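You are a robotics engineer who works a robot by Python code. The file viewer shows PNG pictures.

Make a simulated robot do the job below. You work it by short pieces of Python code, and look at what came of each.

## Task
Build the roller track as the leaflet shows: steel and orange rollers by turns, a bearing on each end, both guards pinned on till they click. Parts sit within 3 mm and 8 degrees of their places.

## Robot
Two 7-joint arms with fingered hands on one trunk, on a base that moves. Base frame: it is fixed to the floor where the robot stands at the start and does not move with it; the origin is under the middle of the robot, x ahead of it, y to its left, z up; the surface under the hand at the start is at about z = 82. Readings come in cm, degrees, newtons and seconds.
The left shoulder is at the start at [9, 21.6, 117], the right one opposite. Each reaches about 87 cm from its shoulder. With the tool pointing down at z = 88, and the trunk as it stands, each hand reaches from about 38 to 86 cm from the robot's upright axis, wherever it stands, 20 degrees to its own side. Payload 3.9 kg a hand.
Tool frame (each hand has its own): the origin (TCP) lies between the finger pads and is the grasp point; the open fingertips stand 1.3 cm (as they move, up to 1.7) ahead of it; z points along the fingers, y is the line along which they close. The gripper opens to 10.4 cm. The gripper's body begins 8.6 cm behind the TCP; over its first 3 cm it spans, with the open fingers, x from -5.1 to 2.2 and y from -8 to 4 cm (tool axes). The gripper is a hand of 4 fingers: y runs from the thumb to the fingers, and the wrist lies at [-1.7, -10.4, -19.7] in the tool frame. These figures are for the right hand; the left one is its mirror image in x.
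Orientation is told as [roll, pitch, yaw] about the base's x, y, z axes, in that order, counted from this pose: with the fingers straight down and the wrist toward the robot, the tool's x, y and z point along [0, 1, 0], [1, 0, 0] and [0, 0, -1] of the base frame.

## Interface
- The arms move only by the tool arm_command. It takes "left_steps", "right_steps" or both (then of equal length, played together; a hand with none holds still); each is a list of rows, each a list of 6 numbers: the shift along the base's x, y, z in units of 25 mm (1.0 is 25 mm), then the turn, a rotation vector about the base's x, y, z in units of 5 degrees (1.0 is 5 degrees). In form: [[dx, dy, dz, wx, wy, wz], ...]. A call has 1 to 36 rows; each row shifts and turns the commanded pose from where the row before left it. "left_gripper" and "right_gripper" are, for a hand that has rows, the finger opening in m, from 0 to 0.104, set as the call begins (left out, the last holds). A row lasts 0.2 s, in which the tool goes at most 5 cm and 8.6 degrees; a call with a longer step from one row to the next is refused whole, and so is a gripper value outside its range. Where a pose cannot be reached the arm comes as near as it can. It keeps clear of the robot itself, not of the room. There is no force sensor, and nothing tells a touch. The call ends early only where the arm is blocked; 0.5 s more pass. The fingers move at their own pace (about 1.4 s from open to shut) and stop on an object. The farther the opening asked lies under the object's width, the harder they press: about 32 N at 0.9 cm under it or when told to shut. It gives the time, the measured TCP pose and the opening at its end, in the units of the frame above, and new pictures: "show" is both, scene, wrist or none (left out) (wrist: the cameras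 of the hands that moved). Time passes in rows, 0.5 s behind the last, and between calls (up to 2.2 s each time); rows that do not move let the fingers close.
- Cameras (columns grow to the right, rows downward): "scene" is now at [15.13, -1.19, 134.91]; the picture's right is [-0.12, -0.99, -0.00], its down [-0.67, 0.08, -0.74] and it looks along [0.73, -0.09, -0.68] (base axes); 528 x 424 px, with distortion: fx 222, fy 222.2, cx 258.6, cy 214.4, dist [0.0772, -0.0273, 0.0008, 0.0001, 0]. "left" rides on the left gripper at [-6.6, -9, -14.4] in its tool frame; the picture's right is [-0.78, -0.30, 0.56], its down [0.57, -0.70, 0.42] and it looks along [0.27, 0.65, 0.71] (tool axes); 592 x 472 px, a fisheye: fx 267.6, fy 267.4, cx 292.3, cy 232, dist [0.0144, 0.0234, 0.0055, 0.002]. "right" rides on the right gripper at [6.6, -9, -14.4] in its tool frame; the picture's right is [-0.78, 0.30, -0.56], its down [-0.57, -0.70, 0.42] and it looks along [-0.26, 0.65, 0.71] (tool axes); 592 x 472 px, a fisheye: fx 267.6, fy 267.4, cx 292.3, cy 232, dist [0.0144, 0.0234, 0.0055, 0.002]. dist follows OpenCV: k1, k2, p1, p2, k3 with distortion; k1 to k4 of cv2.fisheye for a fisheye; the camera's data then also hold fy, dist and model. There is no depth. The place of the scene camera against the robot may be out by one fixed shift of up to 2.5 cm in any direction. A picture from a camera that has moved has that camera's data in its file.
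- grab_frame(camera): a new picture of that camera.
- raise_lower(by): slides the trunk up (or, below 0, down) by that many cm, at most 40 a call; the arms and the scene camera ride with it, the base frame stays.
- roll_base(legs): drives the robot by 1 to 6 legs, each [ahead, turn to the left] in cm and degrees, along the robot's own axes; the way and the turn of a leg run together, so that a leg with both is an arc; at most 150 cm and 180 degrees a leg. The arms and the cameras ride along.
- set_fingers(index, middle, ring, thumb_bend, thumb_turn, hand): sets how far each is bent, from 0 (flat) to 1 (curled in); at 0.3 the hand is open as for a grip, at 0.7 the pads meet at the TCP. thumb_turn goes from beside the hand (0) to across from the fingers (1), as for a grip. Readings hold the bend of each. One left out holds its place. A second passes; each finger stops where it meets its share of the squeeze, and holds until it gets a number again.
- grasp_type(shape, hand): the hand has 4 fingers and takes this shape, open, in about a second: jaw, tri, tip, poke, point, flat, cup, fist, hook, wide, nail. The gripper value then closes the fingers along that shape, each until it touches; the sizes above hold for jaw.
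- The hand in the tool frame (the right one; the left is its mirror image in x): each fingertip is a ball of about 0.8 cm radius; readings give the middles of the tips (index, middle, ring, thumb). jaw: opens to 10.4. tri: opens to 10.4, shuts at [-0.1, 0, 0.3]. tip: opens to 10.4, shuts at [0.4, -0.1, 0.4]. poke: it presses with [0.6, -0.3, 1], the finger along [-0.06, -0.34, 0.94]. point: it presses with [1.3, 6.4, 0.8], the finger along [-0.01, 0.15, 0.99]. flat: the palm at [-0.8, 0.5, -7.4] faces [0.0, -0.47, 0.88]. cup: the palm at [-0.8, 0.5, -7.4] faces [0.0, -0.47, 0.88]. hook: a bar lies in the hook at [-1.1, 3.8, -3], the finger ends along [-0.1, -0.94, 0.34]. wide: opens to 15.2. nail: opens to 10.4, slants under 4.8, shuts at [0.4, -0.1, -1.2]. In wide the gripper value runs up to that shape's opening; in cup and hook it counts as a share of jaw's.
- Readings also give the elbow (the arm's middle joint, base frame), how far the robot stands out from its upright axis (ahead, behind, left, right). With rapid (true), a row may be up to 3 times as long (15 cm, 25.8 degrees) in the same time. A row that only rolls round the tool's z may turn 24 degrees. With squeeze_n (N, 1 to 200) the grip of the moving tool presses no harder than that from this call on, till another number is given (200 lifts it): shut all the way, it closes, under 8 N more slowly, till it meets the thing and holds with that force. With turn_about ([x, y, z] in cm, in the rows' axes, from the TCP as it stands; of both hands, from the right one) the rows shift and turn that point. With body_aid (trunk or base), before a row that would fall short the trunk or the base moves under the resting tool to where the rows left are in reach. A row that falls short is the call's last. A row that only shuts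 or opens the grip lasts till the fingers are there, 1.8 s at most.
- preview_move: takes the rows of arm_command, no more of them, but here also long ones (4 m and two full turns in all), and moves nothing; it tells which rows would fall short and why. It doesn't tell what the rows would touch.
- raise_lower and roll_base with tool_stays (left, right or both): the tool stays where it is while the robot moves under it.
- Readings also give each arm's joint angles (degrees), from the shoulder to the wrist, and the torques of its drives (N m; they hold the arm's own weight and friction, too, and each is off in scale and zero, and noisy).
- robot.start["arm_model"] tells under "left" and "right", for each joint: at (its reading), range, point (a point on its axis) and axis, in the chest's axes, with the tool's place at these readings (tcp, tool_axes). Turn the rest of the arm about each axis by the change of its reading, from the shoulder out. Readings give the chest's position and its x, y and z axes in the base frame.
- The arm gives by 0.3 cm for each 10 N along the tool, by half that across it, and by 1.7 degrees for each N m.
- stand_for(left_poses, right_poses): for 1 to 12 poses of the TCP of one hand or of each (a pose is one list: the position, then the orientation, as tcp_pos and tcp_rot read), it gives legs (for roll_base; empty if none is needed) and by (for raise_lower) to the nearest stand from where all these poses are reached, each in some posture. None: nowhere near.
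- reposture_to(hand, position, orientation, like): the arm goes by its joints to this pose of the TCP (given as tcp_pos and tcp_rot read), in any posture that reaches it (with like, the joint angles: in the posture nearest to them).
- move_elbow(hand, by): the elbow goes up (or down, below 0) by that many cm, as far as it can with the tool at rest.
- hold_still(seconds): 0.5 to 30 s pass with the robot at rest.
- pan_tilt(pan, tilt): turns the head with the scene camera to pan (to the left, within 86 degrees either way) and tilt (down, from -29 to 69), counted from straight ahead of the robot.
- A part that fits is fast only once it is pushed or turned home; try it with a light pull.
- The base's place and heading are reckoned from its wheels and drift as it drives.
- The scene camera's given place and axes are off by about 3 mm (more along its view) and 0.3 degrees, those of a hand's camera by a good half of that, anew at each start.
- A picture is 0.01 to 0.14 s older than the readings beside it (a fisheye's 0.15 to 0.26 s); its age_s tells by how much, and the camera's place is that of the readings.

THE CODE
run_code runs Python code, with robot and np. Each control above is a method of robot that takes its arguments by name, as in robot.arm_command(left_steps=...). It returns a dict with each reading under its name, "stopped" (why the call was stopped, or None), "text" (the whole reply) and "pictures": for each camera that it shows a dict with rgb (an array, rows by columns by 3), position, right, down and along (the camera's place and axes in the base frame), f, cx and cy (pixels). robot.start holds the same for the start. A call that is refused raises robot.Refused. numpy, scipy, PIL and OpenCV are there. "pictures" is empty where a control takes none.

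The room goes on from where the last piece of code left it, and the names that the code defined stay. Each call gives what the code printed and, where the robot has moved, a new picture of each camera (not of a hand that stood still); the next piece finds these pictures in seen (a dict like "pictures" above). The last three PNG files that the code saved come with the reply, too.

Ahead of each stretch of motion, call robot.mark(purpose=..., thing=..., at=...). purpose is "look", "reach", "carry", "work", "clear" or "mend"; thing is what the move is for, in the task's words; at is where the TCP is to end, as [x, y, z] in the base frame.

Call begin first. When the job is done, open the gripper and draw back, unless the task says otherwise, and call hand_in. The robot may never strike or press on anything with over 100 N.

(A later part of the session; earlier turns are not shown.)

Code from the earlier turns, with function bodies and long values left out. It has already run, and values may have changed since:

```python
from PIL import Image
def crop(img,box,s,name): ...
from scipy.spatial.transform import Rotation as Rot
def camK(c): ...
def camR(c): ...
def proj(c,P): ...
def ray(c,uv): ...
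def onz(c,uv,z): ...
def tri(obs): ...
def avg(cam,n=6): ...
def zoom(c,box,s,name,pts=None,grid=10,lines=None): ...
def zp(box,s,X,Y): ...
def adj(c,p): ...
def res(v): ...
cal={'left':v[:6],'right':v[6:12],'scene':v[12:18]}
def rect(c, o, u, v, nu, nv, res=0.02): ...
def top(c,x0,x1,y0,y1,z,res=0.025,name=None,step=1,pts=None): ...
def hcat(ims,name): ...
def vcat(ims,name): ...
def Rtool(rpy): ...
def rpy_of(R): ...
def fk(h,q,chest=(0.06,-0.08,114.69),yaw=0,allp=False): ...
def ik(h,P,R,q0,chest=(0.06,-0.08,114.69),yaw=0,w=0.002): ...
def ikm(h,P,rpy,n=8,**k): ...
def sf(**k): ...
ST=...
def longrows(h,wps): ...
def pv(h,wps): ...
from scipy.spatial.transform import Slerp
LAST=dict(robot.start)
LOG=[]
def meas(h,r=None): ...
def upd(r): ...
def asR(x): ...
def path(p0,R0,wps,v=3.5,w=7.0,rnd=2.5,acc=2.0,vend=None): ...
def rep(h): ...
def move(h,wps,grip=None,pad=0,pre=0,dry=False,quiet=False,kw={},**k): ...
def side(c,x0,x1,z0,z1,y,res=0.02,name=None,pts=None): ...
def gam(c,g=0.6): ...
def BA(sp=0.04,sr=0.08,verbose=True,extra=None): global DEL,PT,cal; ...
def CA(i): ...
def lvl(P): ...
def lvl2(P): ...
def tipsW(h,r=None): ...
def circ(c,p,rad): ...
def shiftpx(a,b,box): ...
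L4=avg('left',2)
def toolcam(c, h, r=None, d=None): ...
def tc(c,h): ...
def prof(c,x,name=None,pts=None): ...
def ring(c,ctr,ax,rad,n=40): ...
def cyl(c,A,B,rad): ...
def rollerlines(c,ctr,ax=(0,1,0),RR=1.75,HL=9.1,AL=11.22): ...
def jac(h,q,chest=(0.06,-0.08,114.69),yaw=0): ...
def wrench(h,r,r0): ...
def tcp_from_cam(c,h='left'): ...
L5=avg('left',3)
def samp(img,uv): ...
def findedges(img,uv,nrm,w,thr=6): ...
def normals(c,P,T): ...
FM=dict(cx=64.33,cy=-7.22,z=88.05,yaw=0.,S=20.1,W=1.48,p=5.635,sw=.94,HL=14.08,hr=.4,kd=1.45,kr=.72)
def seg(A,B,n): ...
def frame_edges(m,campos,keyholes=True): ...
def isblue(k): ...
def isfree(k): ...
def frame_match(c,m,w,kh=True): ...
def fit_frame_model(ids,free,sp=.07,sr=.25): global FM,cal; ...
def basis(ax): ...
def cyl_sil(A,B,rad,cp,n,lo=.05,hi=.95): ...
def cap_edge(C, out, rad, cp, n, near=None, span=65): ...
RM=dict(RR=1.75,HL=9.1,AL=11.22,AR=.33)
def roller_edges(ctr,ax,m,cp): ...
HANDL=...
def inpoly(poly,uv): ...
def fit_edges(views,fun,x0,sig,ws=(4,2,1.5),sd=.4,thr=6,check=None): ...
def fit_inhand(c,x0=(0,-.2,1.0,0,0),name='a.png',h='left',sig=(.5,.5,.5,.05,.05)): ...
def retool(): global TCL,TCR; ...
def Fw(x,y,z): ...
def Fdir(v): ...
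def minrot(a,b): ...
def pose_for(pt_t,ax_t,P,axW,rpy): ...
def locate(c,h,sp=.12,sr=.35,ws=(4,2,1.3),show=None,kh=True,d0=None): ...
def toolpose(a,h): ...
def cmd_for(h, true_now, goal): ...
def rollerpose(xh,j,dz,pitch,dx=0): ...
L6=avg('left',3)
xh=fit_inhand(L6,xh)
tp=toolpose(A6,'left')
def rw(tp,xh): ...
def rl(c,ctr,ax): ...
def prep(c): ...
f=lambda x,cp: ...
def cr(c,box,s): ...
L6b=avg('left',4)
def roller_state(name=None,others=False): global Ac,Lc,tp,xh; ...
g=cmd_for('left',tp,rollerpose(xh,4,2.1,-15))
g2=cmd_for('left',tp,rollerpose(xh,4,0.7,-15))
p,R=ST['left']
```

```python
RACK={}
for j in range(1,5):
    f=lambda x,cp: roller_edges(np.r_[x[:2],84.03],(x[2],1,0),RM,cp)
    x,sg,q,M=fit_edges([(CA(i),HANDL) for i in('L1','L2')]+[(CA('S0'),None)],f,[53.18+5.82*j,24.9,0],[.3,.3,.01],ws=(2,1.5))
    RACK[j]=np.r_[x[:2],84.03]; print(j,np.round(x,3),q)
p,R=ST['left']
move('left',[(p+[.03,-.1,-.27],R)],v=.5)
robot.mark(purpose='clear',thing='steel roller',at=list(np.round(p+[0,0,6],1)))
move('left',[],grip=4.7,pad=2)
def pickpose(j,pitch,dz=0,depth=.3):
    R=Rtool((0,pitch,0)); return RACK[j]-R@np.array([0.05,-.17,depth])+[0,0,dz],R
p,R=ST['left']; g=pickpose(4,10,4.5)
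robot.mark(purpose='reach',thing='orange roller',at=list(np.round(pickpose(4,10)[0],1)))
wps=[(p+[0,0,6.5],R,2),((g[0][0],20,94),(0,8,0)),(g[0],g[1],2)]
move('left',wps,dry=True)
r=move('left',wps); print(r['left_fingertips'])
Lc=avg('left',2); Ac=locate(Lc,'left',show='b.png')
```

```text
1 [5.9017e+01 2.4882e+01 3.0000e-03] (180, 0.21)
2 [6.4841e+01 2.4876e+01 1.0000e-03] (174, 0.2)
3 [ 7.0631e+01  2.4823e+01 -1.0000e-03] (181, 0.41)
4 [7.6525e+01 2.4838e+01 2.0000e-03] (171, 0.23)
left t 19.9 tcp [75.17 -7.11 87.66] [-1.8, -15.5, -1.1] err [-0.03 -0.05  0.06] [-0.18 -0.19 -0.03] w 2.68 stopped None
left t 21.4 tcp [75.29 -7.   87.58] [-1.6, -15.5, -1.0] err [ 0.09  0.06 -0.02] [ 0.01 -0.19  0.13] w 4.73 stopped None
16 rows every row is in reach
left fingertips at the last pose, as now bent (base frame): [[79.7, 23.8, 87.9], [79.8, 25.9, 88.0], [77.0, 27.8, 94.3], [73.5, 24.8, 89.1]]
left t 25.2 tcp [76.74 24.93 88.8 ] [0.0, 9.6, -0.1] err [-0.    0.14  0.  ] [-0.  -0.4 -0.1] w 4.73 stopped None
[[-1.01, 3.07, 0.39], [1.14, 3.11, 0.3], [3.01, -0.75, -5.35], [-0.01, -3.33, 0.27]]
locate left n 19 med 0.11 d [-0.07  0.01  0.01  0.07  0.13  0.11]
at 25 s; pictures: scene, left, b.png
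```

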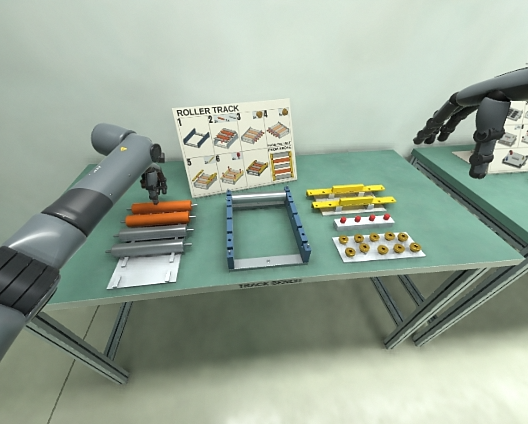

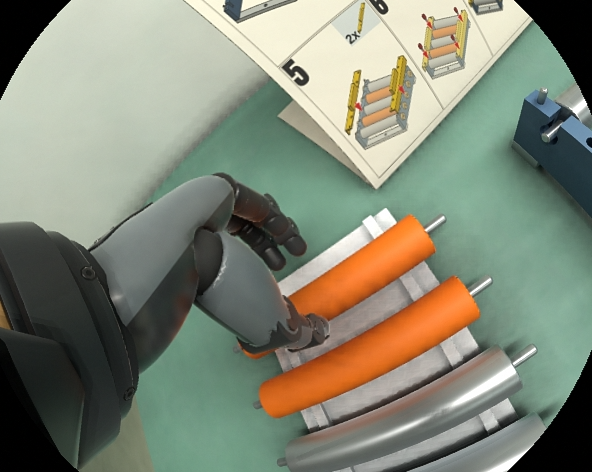

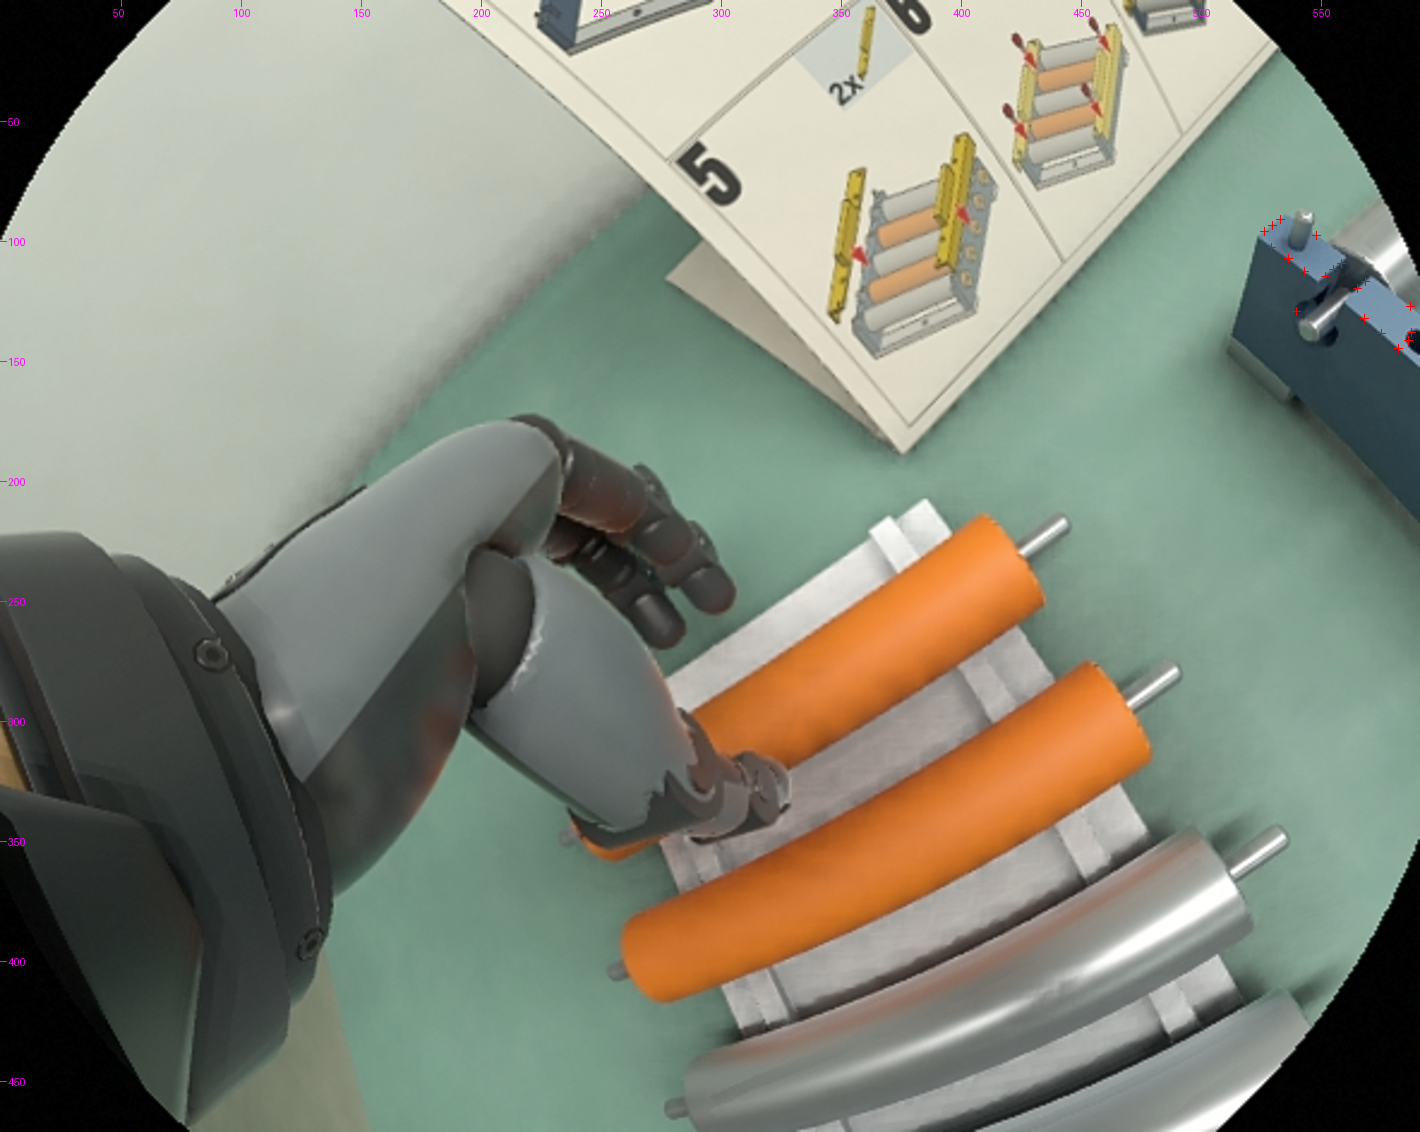

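```python
def rackfit(j,c):
    a=adj(c,cal['left']); f=lambda x,cp: roller_edges(x[:3],(x[3],1,0),RM,cp)
    x,sg,q,M=fit_edges([(a,HANDL)],f,np.r_[RACK[j],0],[.3,.3,.1,.01],ws=(4,2,1.5)); print('rack',j,np.round(x,3),'was',np.round(RACK[j],2),q); return x
x=rackfit(4,Lc)
def grab_roller(j,pitch,sq=18):
    g=pickpose(j,pitch); r=move('left',[g],grip=4.3,v=1.5)
    e=meas('left')[0]-g[0]; print(r['left_fingertips'])
    if abs(e[2])>.3: print('held up'); return False
    r=move('left',[],grip=0,pad=1,kw=dict(squeeze_n=sq)); print(r['left_fingertips']); return True
if np.linalg.norm(x[:2]-RACK[4][:2])<.25: ok=grab_roller(4,10)
```

```text
rack 4 [7.6430e+01 2.4749e+01 8.4163e+01 4.0000e-03] was [76.53 24.84 84.03] (54, 0.13)
left t 27.0 tcp [76.8  24.88 84.48] [0.0, 10.1, -0.1] err [0.06 0.09 0.18] [ 0.   0.1 -0.1] w 4.3 stopped None
[[-0.96, 2.91, 0.42], [1.12, 2.86, 0.35], [3.0, -0.68, -5.35], [0.04, -3.13, 0.33]]
left t 28.5 tcp [76.87 24.9  84.22] [0.0, 10.1, -0.1] err [ 0.13  0.11 -0.08] [ 0.   0.1 -0.1] w 2.93 stopped None
[[-0.83, 1.64, 0.47], [1.04, 1.7, 0.42], [2.98, -0.64, -5.39], [0.04, -3.13, 0.33]]
at 28 s; pictures: scene, left
```

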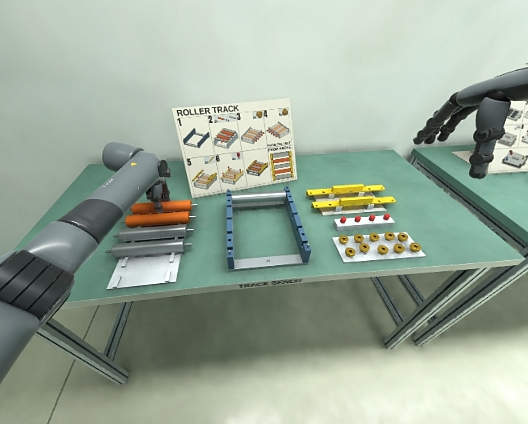

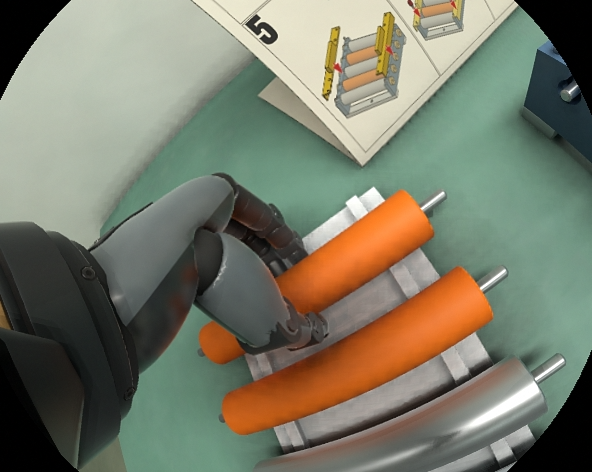

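```python
xh=fit_inhand(seen['left'],(0,-.5,.3,0,0),name=None)
def carry_roller(j,pitch=-15,dz=2.6):
    global xh
    p,R=ST['left']; g=rollerpose(xh,j,dz,pitch); g2=rollerpose(xh,j,6,pitch)
    up=np.array([p[0],p[1],95.]); wps=[(p+[0,0,4],R,1.8),(up+basis(g2[0]-up)*1.5,Slerp([0,1],Rot.from_matrix([R,g2[1]]))(.15).as_matrix()),(g2[0]+[0,2,0],g2[1]),(g[0],g[1],1.5)]
    r=move('left',wps,v=3.2,pad=1); print(r['left_fingertips'])
robot.mark(purpose='carry',thing='orange roller',at=[70.0,-7.2,86.8])
carry_roller(3)
rel,a=roller_state('a.png')
```

```text
inhand [-0.14 -0.37  0.34] slopes deg [-0.26 -0.21] [0.011 0.014 0.022 0.002 0.003] (62, 0.16)
left t 32.6 tcp [70.39 -7.03 91.13] [-0.2, -15.0, -0.4] err [0.15 0.07 0.04] [-0.06  0.   -0.05] w 2.57 stopped None
[[-0.83, 1.64, 0.47], [1.04, 1.7, 0.42], [2.96, -0.53, -6.35], [0.07, -2.94, 0.27]]
locate left n 81 med 0.16 d [-0.   -0.05  0.09  0.24 -0.01  0.09]
inhand [-0.13 -0.3   0.29] slopes deg [-0.61 -0.03] [0.01  0.016 0.027 0.002 0.004] (63, 0.15)
slot 3 centre [0.19 0.05 2.59] left end [0.13 2.54] right end [0.24 2.64]
at 33 s; pictures: scene, left, a.png
```

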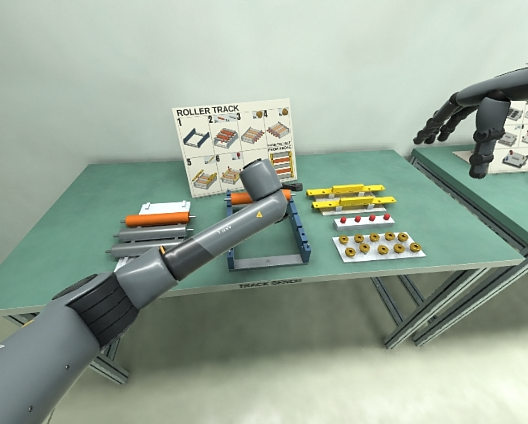

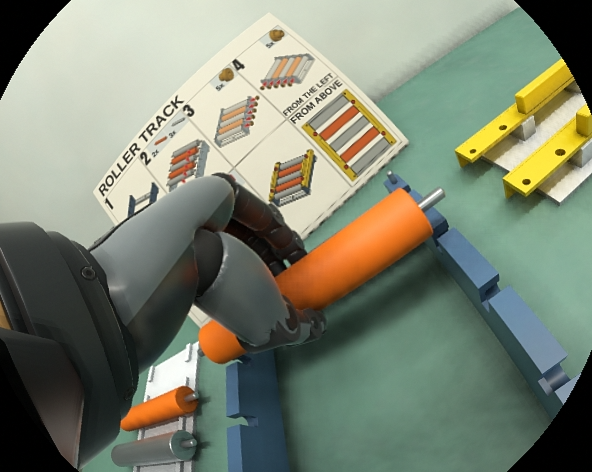

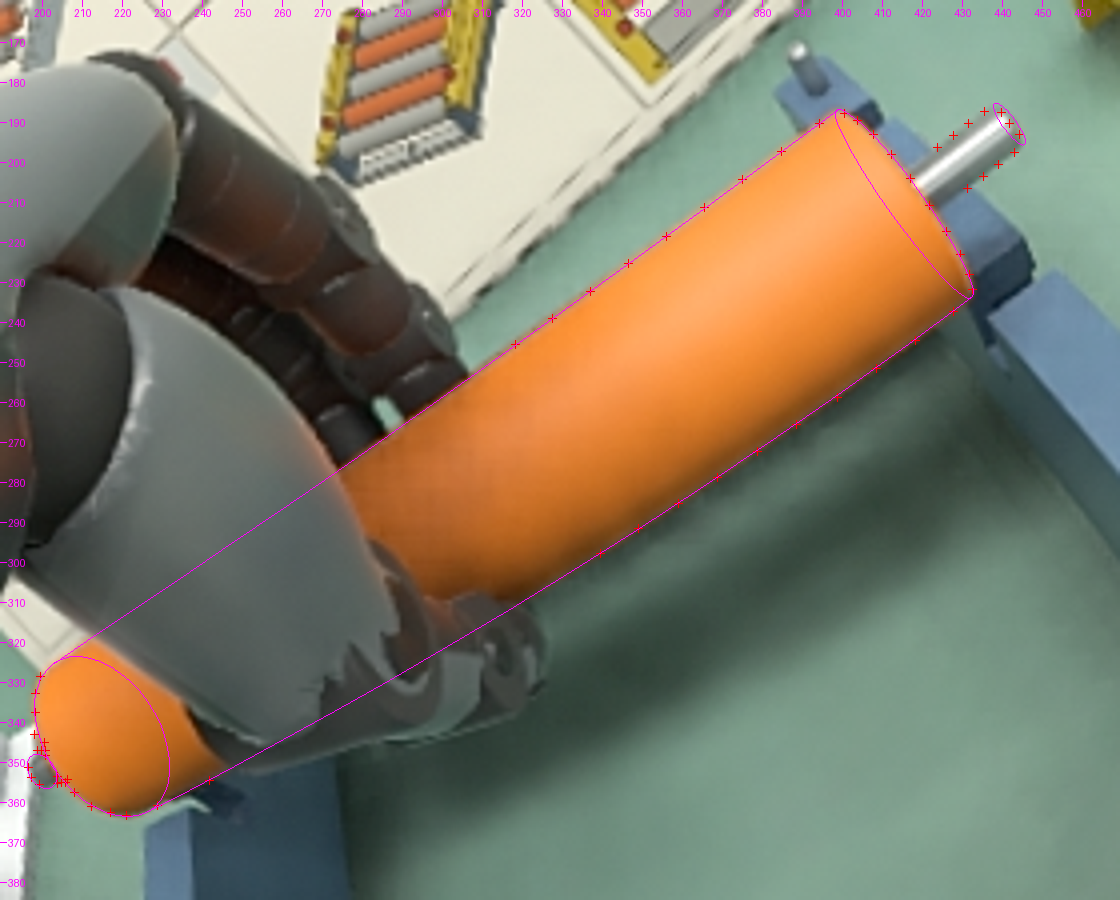

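```python
def seat_roller(j,pitch=-15):
    g=cmd_for('left',tp,rollerpose(xh,j,2.0,pitch)); g2=cmd_for('left',tp,rollerpose(xh,j,-1.55,pitch))
    r=move('left',[g,g2],v=.8,w=3,pad=1,rnd=.4)
    return roller_state('a.png')
rel,a=seat_roller(3)
```

```text
left t 34.4 tcp [70.12 -7.14 86.92] [0.3, -15.0, -0.9] err [ 0.06  0.01 -0.03] [ 0.12  0.19 -0.1 ] w 2.56 stopped None
locate left n 114 med 0.11 d [ 0.05  0.04  0.02  0.09 -0.14  0.13]
inhand [-0.08 -0.29  0.23] slopes deg [-0.72  1.45] [0.013 0.016 0.024 0.002 0.004] (51, 0.15)
slot 3 centre [-0.09  0.06 -1.42] left end [-0.02 -1.65] right end [-0.16 -1.19]
at 34 s; pictures: scene, left, a.png
```

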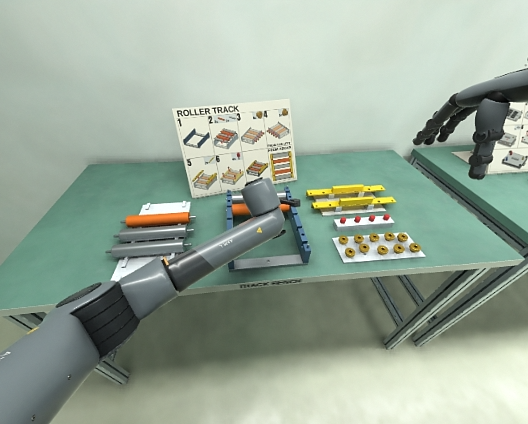

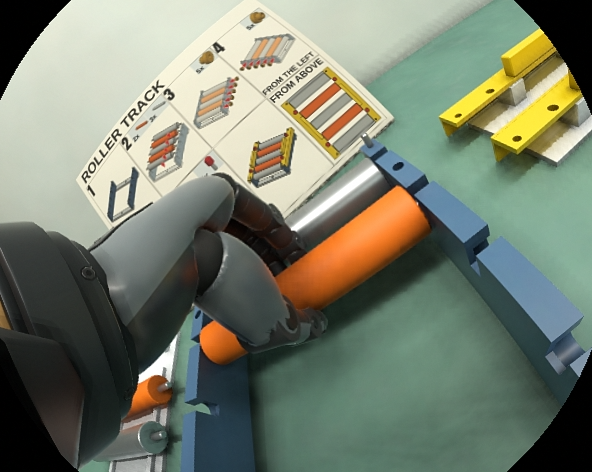

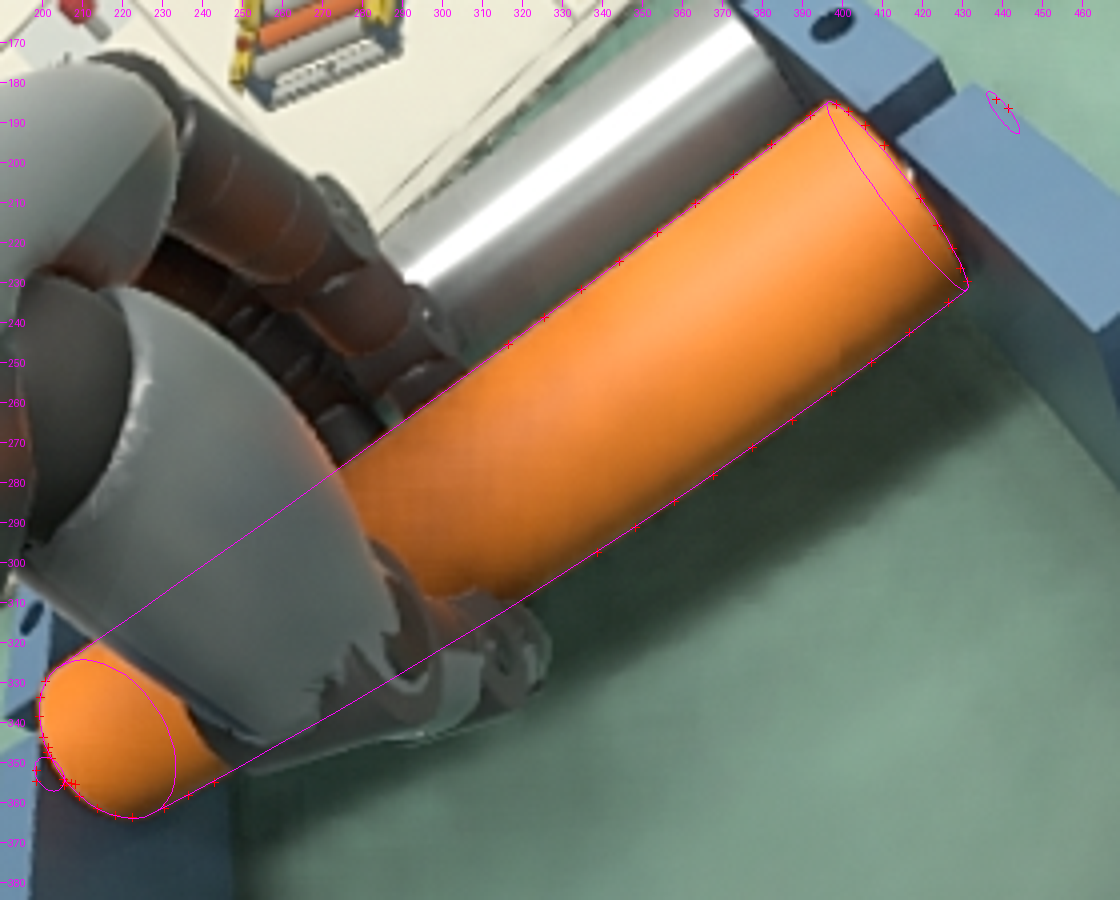

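```python
def pickpose(j,pitch,dz=0,depth=.4):
    R=Rtool((0,pitch,0)); return RACK[j]-R@np.array([0.0,-.05,depth])+[0,0,dz],R
def release_and_go(what,j,pitch,nxt):
    p,R=ST['left']
    robot.mark(purpose='clear',thing=what,at=list(np.round(p+[0,0,6],1)))
    move('left',[(p+[-.25,0,0],R)],grip=4.4,pre=1,pad=1,quiet=True)
    p,R=ST['left']; g=pickpose(j,pitch,4.5)
    robot.mark(purpose='reach',thing=nxt,at=list(np.round(pickpose(j,pitch)[0],1)))
    wps=[(p+[0,0,7],R,2),((g[0][0],20,94),g[1]),(g[0],g[1],2)]
    r=move('left',wps); print(r['left_fingertips'])
    global Lc
    Lc=avg('left',2); return rackfit(j,Lc)
x=release_and_go('orange roller',1,-13,'steel roller')
Ac=locate(Lc,'left',show='b.png')
```

```text
left t 40.3 tcp [59.12 24.93 89.06] [0.0, -13.4, -0.2] err [0.14 0.05 0.13] [-0.  -0.4 -0.2] w 4.39 stopped None
[[-0.84, 2.89, 0.4], [1.08, 2.98, 0.42], [2.98, -0.71, -5.43], [-0.01, -3.1, 0.28]]
rack 1 [5.9293e+01 2.5115e+01 8.3705e+01 2.0000e-03] was [59.02 24.88 84.03] (66, 0.14)
locate left n 92 med 0.12 d [ 0.   -0.25 -0.32  0.13 -0.12  0.12]
at 40 s; pictures: scene, left, b.png
```

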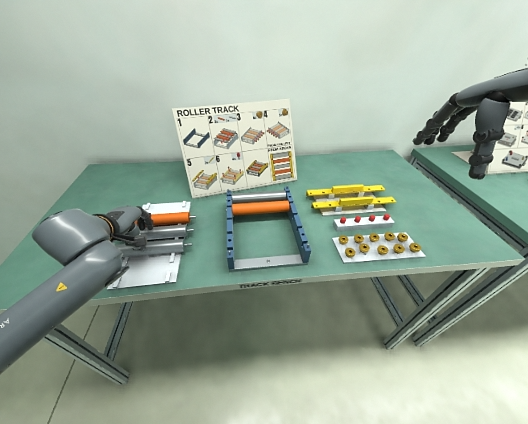

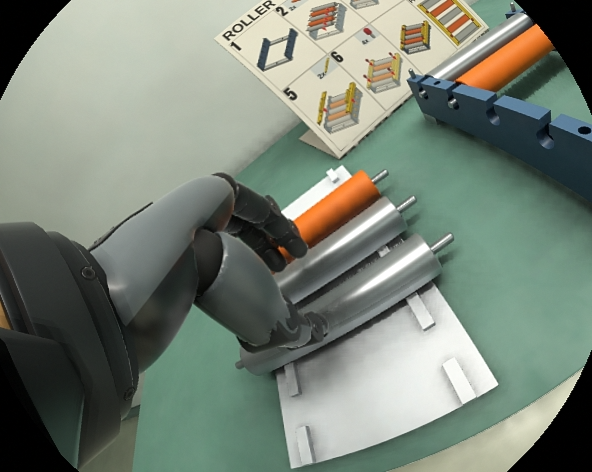

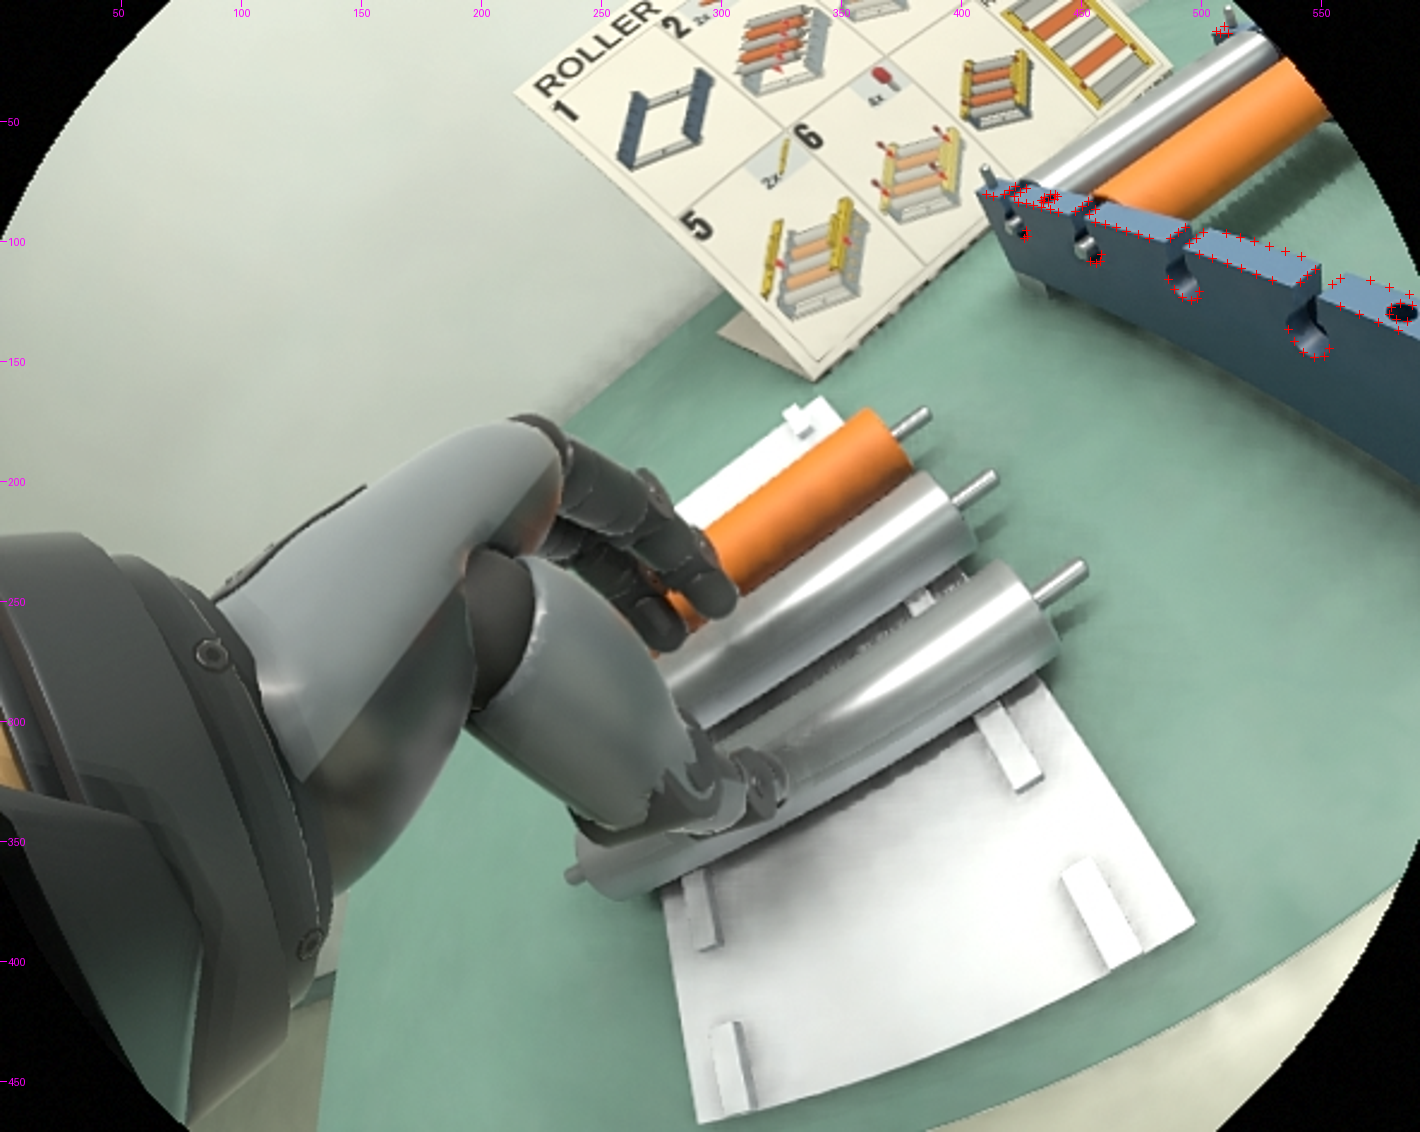

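```python
def rackfit(j,c):
    a=locate(c,'left',sp=.25); f=lambda x,cp: roller_edges(x[:3],(x[3],1,0),RM,cp)
    x,sg,q,M=fit_edges([(a,HANDL)],f,np.r_[RACK[j],0],[.3,.3,.1,.01],ws=(4,2,1.5)); print('rack',j,np.round(x,3),'was',np.round(RACK[j],2),q); return x
x=rackfit(1,Lc); x2=rackfit(1,avg('left',2))
def grab_roller(j,pitch,sq=16):
    g=pickpose(j,pitch); g=(g[0]+[-.07,-.05,-.05],g[1]); r=move('left',[g],v=1.5)
    e=meas('left')[0]-g[0]
    if abs(e[2])>.35: print('held up'); return False
    r=move('left',[],grip=0,pad=1,kw=dict(squeeze_n=sq)); print(r['left_fingertips']); return True
if np.linalg.norm(x[:2]-RACK[1][:2])<.25: ok=grab_roller(1,-13)
```

```text
locate left n 92 med 0.12 d [ 0.01 -0.25 -0.32  0.13 -0.1   0.11]
rack 1 [ 5.9142e+01  2.4856e+01  8.3964e+01 -1.0000e-03] was [59.02 24.88 84.03] (66, 0.16)
locate left n 91 med 0.11 d [-0.01 -0.26 -0.33  0.14 -0.11  0.09]
rack 1 [59.137 24.868 83.979 -0.   ] was [59.02 24.88 84.03] (66, 0.16)
left t 41.5 tcp [58.85 24.82 84.62] [-0.1, -13.7, -0.2] err [-0.06 -0.01  0.24] [-0.1  -0.7  -0.22] w 4.39 stopped None
left t 42.6 tcp [58.91 24.85 84.55] [-0.1, -13.2, -0.2] err [0.   0.02 0.17] [-0.1  -0.2  -0.22] w 3.11 stopped None
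[[-0.92, 2.26, 0.44], [1.11, 2.3, 0.31], [2.97, -0.73, -5.71], [0.07, -2.38, 0.16]]
at 43 s; pictures: scene, left
```

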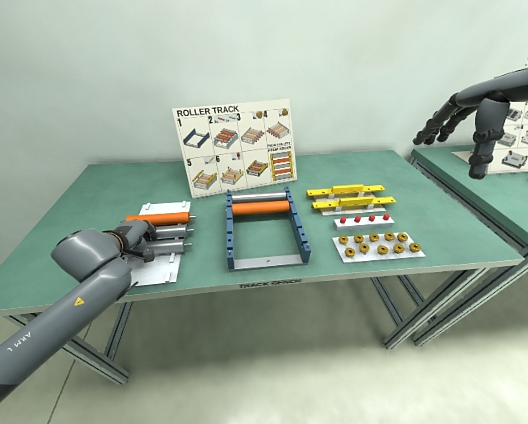

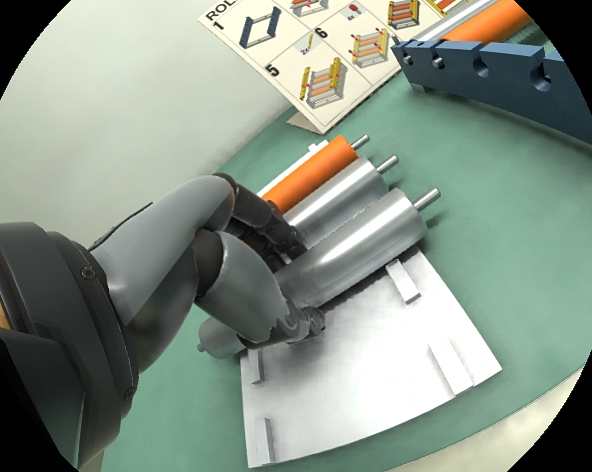

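```python
xh=fit_inhand(seen['left'],(0,0,.5,0,0),name=None)
robot.mark(purpose='carry',thing='steel roller',at=[64.3,-7.2,86.9])
carry_roller(2)
rel,a=roller_state('a.png')
```

```text
inhand [0.02 0.12 0.5 ] slopes deg [-0.21 -0.15] [0.016 0.017 0.029 0.003 0.004] (57, 0.22)
left t 46.8 tcp [64.06 -7.32 91.14] [-0.1, -15.0, -0.4] err [-0.03 -0.07  0.01] [-0.    0.   -0.08] w 2.97 stopped None
[[-0.92, 2.26, 0.44], [1.13, 2.19, 0.28], [2.91, -0.55, -6.44], [0.13, -2.52, 0.34]]
locate left n 124 med 0.15 d [ 0.07  0.01 -0.06 -0.    0.05 -0.09]
inhand [0.11 0.01 0.11] slopes deg [1.68 2.26] [0.014 0.029 0.055 0.004 0.007] (54, 0.39)
slot 2 centre [-0.13 -0.02  2.84] left end [0.28 2.56] right end [-0.55  3.12]
at 47 s; pictures: scene, left, a.png
```

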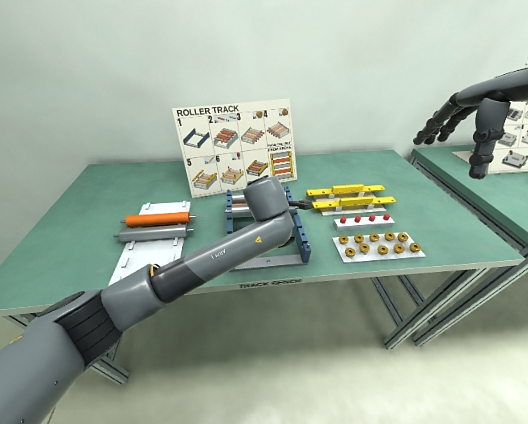

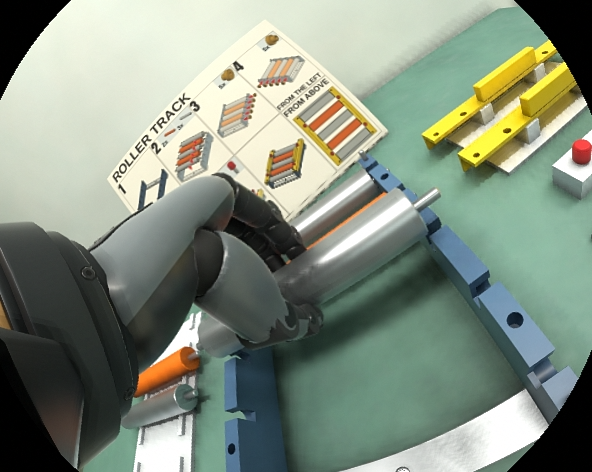

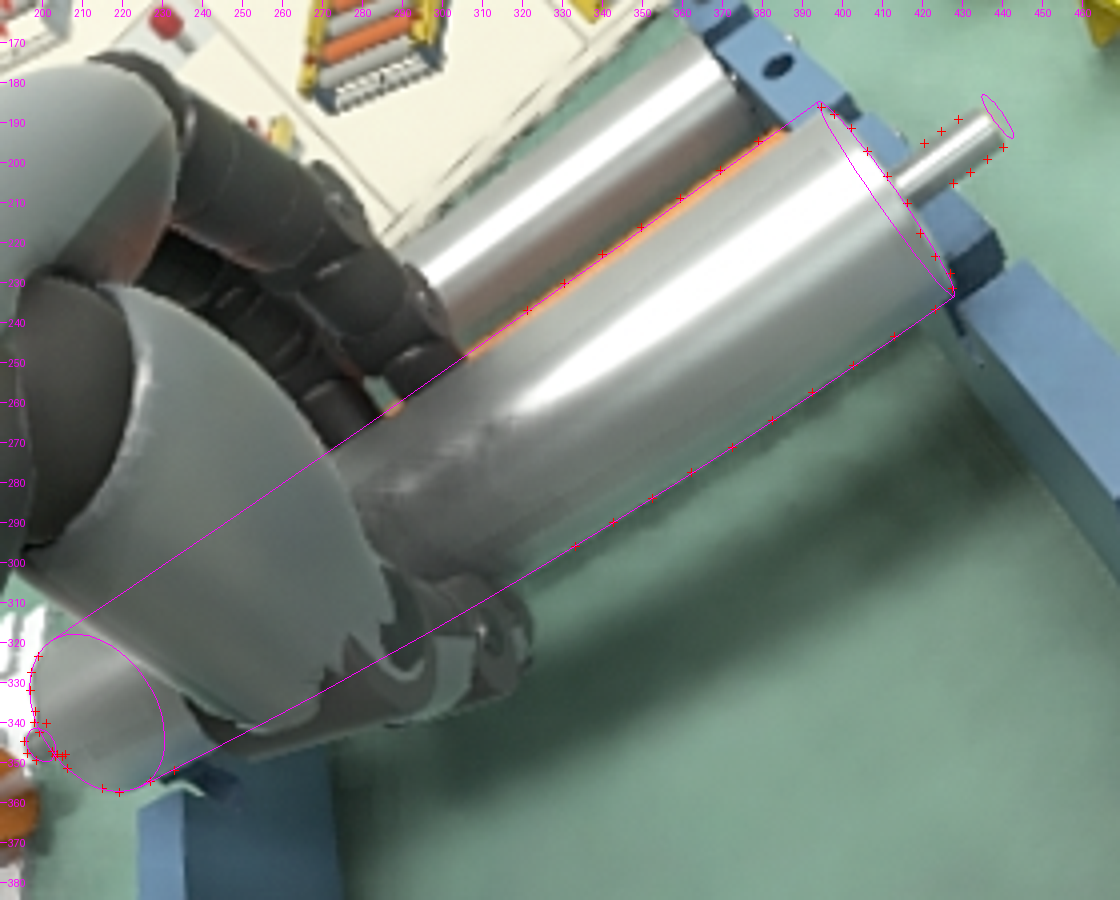

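```python
def fit_inhand(c,x0=(0,-.2,1.0,0,0),name='a.png',h='left',sig=(.5,.5,.5,.05,.05),ws=(6,3,1.5)):
    T=tc(c,h); f=lambda x,cp: roller_edges(x[:3],(1,x[3],x[4]),RM,cp); best=None
    for w in (ws,(2.5,1.5,1.2),(1.5,1.2,1.2)):
        x,sg,q,M=fit_edges([(T,HANDL)],f,x0,sig,ws=w)
        e,n,ok=M[0]; P,_=f(x,T['position']); rr=((proj(T,P[ok])-e[ok])*n[ok]).sum(1); sc=np.exp(-.5*(rr/.4)**2).sum()
        if best is None or sc>best[0]: best=(sc,x,q,M)
    sc,x,q,M=best
    print('inhand',np.round(x[:3],2),'slopes deg',np.round(np.degrees(x[3:]),2),q,round(sc))
    if name:
        ax=basis((1,x[3],x[4]));e,n,ok=M[0]
        zoom(gam(c,.8),(190,160,470,385),4,name,pts=e[ok],lines=cyl(T,x[:3]-RM['HL']*ax,x[:3]+RM['HL']*ax,RM['RR'])+cyl(T,x[:3]-RM['AL']*ax,x[:3]+RM['AL']*ax,RM['AR'])[:2])
    return x
xh=np.array([.05,.2,.45,0,0]); rel,a=roller_state('a.png')
```

```text
locate left n 125 med 0.15 d [ 0.06  0.01 -0.06  0.    0.02 -0.09]
inhand [0.06 0.16 0.43] slopes deg [ 0.46 -0.08] (53, 0.24) 39
slot 2 centre [ 0.09 -0.07  2.57] left end [0.2  2.63] right end [-0.01  2.52]
at 47 s; pictures: a.png
```

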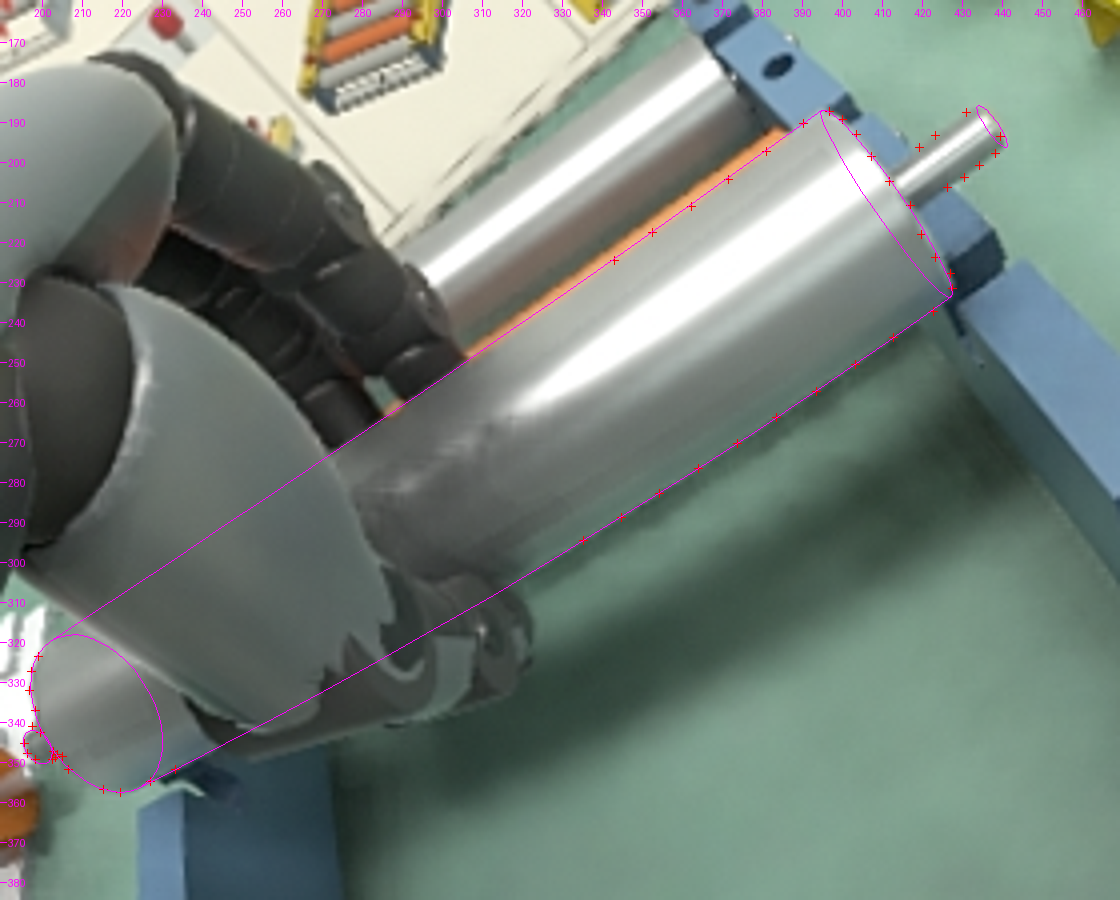

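```python
rel,a=seat_roller(2)
```

```text
left t 49.0 tcp [64.1  -7.19 87.08] [-0.6, -15.3, 0.4] err [ 0.11 -0.01  0.08] [-0.15 -0.12 -0.02] w 2.99 stopped None
locate left n 134 med 0.1 d [ 0.04 -0.04  0.1  -0.02 -0.06  0.17]
inhand [0.08 0.11 0.35] slopes deg [0.54 0.31] (50, 0.18) 38
slot 2 centre [ 0.    0.01 -1.55] left end [ 0.05 -1.67] right end [-0.05 -1.43]
at 49 s; pictures: scene, left, a.png
```

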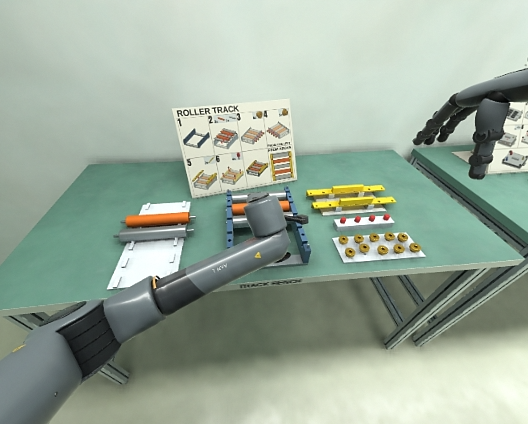

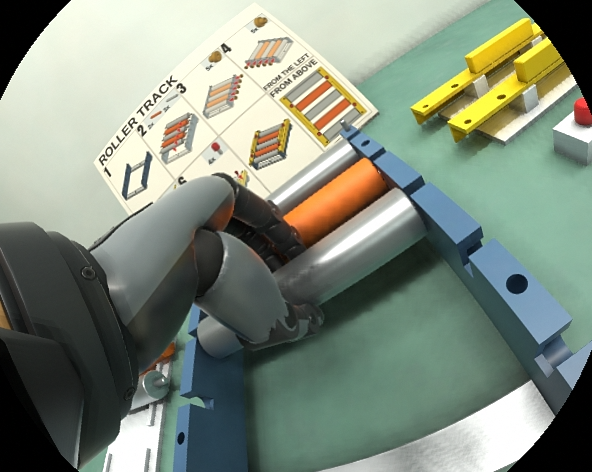

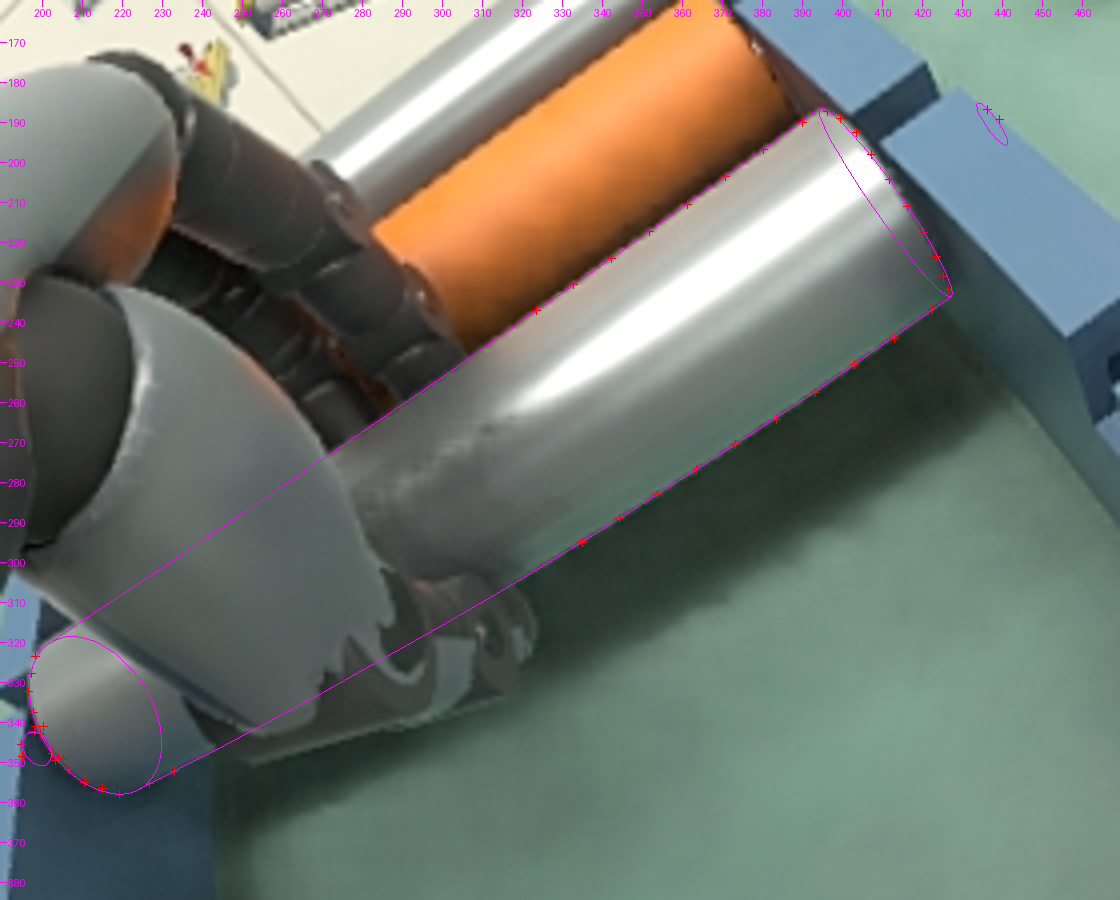

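```python
def release_and_go(what,j,pitch,nxt):
    p,R=ST['left']
    robot.mark(purpose='clear',thing=what,at=list(np.round(p+[0,0,6],1)))
    if xh[1]<-.1: move('left',[(p+[xh[1],0,0],R)],grip=4.4,pre=1,pad=1,quiet=True)
    else: move('left',[],grip=4.4,pad=2,quiet=True)
    p,R=ST['left']; g=pickpose(j,pitch,4.5)
    robot.mark(purpose='reach',thing=nxt,at=list(np.round(pickpose(j,pitch)[0],1)))
    wps=[(p+[0,0,7],R,2),((g[0][0],20,94),g[1]),(g[0],g[1],2)]
    r=move('left',wps,pad=1); print(r['left_fingertips'])
    global Lc
    Lc=avg('left',2); return rackfit(j,Lc)
x=release_and_go('steel roller',3,10,'orange roller')
if np.linalg.norm(x[:2]-RACK[3][:2])<.25: ok=grab_roller(3,10)
```

```text
left t 54.5 tcp [70.83 24.89 88.88] [0.2, 9.9, 0.0] err [ 0.08  0.07 -0.04] [ 0.2  -0.1  -0.03] w 4.45 stopped None
[[-1.0, 3.0, 0.39], [1.15, 2.96, 0.38], [2.98, -0.78, -5.36], [0.07, -3.12, 0.33]]
locate left n 48 med 0.13 d [-0.03 -0.04  0.11  0.01 -0.03  0.06]
rack 3 [7.0704e+01 2.4807e+01 8.4043e+01 3.0000e-03] was [70.63 24.82 84.03] (54, 0.11)
left t 55.7 tcp [70.68 24.85 84.36] [0.2, 9.9, 0.0] err [ 0.    0.08 -0.01] [ 0.2  -0.1  -0.03] w 4.45 stopped None
left t 57.6 tcp [70.69 24.8  84.29] [0.2, 9.9, 0.0] err [ 0.01  0.03 -0.08] [ 0.2  -0.1  -0.03] w 2.74 stopped None
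[[-0.85, 1.92, 0.38], [1.07, 1.91, 0.44], [3.02, -0.58, -5.96], [-0.07, -2.73, 0.35]]
at 58 s; pictures: scene, left
```

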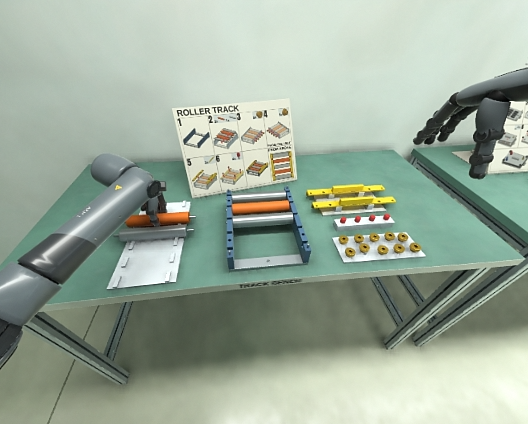

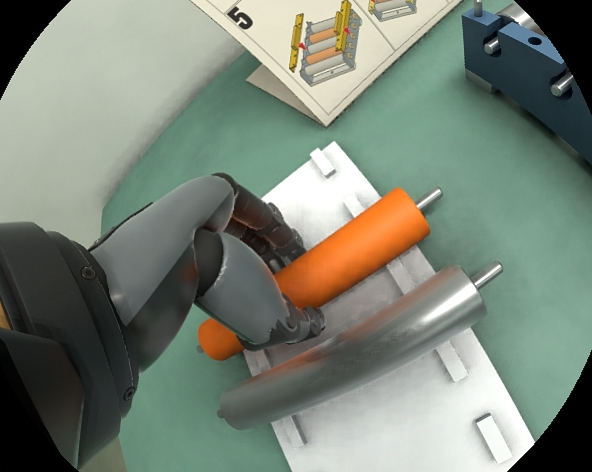

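```python
xh=fit_inhand(seen['left'],(0,0,.4,0,0),name=None)
g=rollerpose(xh,0,-1.55,-15); pv('left',[(g[0]+[0,0,8],g[1]),g]) if False else None
robot.mark(purpose='carry',thing='orange roller',at=[58.7,-7.2,86.8])
carry_roller(1)
rel,a=roller_state('a.png'); print(LAST['left_joint angles'])
```

```text
inhand [-0.05 -0.07  0.31] slopes deg [0.01 0.12] (61, 0.15) 52
left t 62.0 tcp [58.88 -7.31 90.98] [0.2, -15.0, -0.2] err [ 0.19 -0.14 -0.01] [ 0.08 -0.   -0.09] w 2.69 stopped None
[[-0.85, 1.92, 0.38], [1.07, 1.91, 0.43], [3.0, -0.53, -6.41], [-0.07, -2.73, 0.35]]
locate left n 119 med 0.16 d [ 0.05 -0.08  0.04  0.08 -0.11  0.01]
inhand [-0.05 -0.11  0.32] slopes deg [ 0.13 -0.98] (62, 0.16) 51
slot 1 centre [ 0.04 -0.2   2.53] left end [0.04 2.72] right end [0.04 2.34]
[47.2, 16.9, -59.2, 100.9, 0.1, -88.9, 72.2]
at 62 s; pictures: scene, left, a.png
```

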